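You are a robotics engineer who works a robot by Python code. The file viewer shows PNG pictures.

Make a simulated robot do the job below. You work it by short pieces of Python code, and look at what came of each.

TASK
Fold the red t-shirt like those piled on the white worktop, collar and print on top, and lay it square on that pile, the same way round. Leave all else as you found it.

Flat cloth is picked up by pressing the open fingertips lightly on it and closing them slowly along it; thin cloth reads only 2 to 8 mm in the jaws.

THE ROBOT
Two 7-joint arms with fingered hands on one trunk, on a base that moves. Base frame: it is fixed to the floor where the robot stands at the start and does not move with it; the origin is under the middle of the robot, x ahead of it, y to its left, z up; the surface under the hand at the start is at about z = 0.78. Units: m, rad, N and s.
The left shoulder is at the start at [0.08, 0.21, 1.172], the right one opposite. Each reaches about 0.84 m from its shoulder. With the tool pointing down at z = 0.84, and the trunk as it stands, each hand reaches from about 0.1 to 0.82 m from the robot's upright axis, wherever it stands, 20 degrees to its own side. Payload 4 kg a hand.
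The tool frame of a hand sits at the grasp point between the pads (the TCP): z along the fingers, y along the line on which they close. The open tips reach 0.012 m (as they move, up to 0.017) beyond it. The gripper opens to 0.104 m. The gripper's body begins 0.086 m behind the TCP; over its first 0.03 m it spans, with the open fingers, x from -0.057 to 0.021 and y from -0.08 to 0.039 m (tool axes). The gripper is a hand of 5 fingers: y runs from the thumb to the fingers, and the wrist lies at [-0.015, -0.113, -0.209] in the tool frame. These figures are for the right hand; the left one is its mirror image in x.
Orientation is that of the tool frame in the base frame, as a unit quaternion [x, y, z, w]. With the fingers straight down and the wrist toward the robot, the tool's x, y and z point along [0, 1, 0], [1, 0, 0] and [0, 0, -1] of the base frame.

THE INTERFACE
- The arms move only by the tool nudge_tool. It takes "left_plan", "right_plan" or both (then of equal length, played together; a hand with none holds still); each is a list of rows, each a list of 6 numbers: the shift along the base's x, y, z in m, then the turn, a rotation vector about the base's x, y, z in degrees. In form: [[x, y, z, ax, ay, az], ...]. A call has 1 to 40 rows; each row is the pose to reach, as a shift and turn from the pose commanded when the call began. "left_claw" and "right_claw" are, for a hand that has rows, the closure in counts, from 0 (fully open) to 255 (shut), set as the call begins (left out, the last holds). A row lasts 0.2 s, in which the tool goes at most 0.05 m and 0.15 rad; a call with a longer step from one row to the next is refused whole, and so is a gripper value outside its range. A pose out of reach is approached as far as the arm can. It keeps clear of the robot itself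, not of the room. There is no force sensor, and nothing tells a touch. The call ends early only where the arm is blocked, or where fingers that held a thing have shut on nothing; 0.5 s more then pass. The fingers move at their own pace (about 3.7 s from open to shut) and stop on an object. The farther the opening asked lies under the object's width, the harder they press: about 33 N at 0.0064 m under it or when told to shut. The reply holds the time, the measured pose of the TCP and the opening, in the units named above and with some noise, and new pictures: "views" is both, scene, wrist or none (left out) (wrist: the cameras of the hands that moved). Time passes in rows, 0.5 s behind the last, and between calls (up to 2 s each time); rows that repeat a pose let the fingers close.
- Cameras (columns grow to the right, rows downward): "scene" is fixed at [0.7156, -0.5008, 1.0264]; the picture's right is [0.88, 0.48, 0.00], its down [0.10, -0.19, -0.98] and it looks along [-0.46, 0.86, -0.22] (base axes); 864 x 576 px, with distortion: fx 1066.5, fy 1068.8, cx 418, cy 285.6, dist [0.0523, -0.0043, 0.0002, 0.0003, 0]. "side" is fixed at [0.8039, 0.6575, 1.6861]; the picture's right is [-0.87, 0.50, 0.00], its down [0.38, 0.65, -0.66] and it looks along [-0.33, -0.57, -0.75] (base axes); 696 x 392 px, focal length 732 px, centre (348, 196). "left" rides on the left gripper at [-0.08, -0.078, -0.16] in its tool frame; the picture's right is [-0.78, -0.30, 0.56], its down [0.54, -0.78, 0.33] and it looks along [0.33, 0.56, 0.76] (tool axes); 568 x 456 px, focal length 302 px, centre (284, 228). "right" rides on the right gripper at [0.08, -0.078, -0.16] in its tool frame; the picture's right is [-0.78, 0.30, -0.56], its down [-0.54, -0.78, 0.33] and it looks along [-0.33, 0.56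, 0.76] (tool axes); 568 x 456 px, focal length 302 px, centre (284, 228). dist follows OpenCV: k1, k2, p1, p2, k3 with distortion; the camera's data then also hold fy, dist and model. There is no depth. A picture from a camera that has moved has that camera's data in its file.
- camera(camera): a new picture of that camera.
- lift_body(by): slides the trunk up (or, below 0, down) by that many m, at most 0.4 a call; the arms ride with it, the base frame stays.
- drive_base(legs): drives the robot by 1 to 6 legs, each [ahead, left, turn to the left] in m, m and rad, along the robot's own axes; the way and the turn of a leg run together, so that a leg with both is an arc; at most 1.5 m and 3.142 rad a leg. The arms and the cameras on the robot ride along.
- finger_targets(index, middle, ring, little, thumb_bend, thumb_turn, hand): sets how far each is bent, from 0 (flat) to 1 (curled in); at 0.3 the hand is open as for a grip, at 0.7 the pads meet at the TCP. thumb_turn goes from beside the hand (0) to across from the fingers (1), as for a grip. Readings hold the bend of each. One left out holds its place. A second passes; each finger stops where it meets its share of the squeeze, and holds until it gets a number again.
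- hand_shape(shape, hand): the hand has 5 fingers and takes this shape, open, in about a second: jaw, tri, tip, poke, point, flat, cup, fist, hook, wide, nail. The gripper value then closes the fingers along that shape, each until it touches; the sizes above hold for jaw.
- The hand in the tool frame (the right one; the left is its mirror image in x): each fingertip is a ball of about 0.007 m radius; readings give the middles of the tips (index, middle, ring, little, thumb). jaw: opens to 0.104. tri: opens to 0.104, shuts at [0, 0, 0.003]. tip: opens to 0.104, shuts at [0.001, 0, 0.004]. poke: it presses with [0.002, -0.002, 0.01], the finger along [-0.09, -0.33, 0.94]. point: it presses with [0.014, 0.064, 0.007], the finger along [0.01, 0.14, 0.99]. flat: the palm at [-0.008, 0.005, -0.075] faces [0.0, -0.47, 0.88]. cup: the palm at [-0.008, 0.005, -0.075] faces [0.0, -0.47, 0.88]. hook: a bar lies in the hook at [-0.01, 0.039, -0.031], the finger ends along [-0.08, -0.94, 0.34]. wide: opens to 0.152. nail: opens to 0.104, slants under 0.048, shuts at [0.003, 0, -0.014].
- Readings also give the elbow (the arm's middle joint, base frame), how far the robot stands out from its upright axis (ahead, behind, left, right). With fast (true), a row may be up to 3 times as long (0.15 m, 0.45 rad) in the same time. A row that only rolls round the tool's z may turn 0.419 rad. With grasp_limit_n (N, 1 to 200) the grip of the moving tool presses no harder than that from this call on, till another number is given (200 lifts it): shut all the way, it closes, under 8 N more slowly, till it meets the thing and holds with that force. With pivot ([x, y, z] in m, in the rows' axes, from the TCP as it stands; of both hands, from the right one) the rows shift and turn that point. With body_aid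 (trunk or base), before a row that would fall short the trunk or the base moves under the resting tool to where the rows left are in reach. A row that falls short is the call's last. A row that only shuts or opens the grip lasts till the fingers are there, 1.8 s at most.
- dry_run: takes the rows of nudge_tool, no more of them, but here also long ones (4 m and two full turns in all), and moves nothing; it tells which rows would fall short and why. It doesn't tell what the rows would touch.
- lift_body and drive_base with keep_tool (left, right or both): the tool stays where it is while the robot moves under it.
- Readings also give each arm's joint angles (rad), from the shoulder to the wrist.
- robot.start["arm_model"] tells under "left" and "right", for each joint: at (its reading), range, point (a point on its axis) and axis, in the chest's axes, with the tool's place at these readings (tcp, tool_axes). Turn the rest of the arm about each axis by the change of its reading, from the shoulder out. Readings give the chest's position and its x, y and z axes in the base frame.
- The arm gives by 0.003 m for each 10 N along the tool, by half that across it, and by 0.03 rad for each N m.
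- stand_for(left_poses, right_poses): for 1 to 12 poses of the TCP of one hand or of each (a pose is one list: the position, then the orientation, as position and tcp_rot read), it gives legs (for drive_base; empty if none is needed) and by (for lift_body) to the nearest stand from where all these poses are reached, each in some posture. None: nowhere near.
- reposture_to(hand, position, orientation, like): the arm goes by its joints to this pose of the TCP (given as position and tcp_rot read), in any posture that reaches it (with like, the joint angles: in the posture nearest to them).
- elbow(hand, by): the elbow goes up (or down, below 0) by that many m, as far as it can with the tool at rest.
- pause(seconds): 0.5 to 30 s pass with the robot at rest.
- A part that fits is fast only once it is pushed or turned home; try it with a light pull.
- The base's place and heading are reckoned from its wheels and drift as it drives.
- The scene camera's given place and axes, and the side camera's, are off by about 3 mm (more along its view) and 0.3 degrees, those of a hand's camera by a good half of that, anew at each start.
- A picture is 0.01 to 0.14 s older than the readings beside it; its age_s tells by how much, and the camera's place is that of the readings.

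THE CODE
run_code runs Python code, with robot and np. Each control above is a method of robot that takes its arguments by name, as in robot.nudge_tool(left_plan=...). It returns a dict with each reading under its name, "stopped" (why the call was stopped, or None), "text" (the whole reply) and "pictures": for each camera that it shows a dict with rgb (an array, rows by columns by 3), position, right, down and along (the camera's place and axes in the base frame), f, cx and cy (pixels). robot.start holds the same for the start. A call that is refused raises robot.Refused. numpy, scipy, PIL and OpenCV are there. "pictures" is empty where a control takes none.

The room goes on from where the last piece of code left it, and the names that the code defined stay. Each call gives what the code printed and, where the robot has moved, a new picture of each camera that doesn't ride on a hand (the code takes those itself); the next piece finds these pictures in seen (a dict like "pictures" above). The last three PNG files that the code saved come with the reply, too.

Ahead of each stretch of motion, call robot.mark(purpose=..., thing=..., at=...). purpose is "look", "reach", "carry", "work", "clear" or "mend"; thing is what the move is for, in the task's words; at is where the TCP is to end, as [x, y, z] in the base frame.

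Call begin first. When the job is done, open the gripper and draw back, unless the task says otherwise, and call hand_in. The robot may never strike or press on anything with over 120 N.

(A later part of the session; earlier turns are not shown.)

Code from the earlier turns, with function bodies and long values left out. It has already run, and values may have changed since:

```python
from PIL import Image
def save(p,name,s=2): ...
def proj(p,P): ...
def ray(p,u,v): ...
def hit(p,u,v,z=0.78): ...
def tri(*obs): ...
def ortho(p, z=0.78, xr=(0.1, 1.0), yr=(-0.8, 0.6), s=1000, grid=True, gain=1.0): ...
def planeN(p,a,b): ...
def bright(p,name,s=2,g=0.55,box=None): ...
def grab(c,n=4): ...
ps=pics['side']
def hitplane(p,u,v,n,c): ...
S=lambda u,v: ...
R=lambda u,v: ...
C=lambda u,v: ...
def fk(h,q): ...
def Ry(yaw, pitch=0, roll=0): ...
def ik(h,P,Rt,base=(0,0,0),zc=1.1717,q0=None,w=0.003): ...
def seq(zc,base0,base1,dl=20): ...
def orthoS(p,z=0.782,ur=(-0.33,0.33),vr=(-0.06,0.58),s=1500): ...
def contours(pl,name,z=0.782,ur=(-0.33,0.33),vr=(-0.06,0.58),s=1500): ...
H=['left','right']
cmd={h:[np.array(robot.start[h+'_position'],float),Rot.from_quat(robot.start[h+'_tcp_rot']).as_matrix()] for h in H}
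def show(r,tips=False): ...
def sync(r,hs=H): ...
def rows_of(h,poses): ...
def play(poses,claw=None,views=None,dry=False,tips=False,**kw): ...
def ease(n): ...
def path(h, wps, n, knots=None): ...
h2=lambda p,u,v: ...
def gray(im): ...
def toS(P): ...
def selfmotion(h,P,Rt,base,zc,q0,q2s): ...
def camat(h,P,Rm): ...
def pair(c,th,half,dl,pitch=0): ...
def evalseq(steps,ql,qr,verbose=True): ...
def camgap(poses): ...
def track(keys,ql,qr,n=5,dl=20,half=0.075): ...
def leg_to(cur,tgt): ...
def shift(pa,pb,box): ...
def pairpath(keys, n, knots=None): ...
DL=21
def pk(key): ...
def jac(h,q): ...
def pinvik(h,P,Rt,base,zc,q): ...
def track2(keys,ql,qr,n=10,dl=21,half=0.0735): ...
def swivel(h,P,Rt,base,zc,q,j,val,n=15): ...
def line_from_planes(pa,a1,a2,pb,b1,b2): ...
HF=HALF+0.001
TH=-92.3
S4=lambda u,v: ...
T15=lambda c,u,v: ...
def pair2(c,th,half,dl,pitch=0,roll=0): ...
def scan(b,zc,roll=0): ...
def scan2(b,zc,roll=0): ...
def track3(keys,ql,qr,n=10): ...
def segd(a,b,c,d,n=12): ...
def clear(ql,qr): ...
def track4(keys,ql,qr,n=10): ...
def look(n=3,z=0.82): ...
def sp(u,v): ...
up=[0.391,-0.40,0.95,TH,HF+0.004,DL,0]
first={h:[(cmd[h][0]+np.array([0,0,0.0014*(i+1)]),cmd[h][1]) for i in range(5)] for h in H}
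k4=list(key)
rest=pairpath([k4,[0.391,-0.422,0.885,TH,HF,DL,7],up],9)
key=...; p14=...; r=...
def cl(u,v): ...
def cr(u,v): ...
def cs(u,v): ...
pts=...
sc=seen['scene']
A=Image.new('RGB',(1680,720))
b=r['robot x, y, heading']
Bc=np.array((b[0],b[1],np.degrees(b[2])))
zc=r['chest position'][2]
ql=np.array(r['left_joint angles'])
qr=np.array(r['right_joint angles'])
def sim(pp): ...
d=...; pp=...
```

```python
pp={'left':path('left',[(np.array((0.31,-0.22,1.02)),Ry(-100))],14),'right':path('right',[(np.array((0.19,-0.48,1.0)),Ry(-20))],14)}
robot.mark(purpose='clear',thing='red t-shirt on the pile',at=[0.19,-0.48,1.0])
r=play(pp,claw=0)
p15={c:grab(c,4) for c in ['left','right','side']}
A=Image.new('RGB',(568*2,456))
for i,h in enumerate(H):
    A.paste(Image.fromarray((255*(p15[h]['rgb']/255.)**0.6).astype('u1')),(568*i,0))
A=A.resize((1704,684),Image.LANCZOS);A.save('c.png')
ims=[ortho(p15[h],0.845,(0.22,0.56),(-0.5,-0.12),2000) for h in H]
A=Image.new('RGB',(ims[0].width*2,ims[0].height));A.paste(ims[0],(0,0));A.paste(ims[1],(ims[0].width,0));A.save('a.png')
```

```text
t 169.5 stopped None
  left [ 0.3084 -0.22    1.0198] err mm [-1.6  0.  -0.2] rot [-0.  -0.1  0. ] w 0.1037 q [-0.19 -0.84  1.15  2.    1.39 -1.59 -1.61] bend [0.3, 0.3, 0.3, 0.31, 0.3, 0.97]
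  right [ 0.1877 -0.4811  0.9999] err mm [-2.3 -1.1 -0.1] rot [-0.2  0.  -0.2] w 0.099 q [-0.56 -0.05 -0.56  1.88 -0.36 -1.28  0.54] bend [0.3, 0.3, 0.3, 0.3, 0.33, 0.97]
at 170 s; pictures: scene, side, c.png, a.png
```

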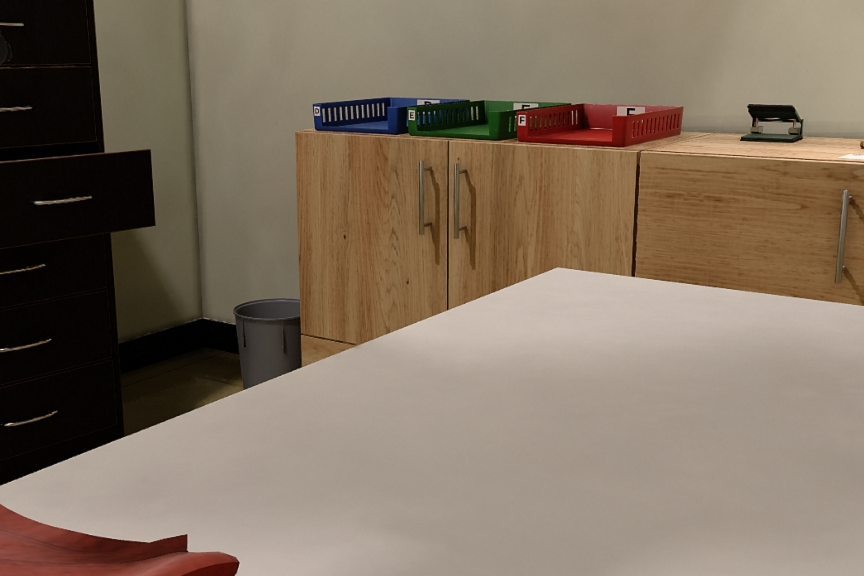

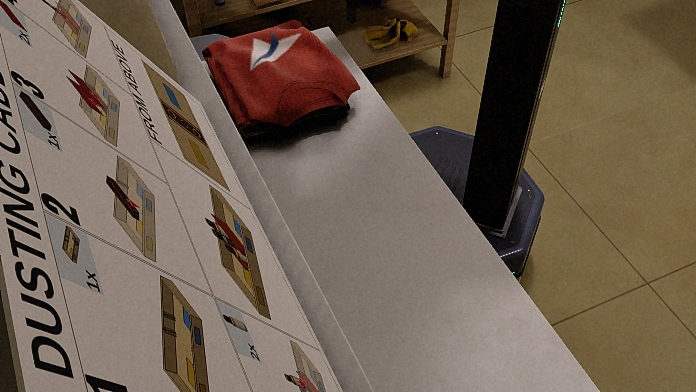

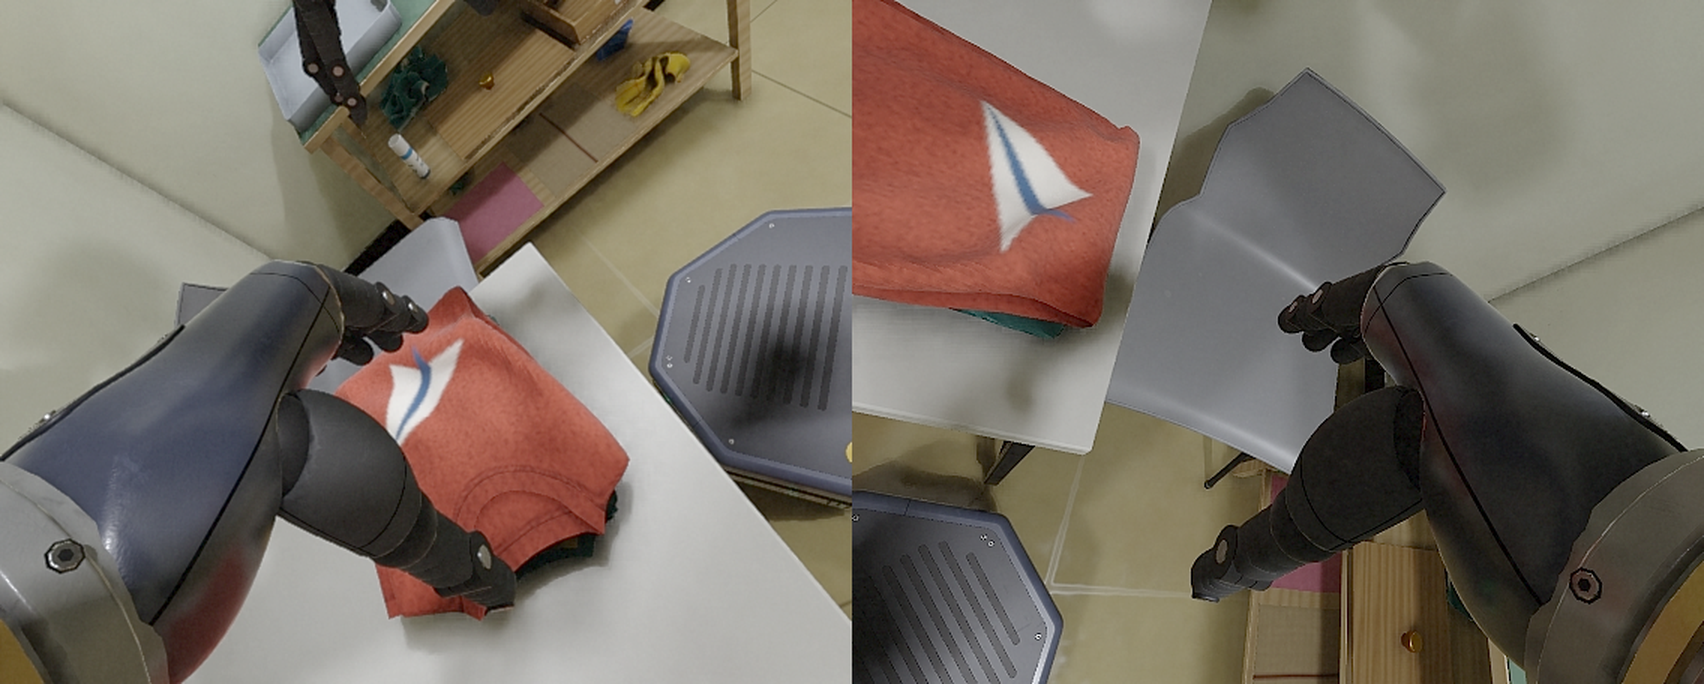

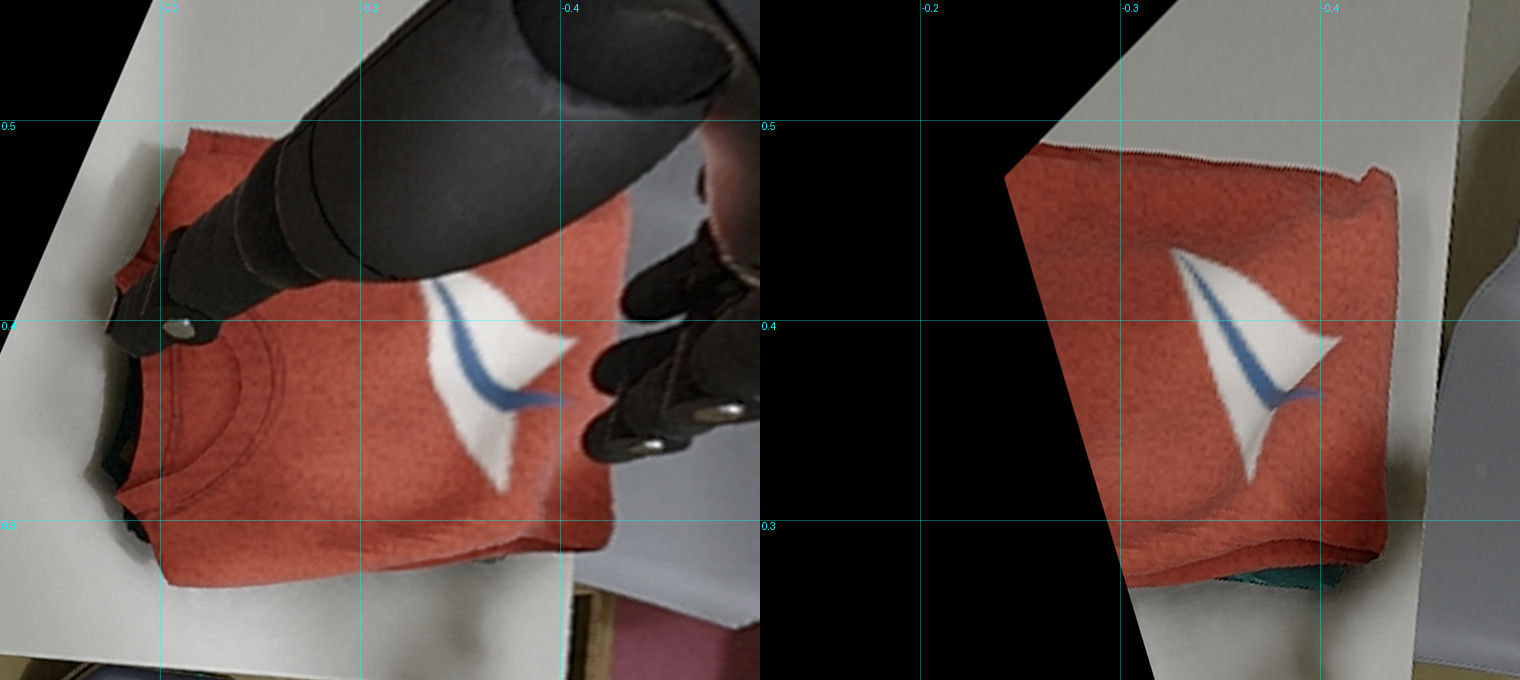

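Request:
hand_in()

```text
Handed in.
```

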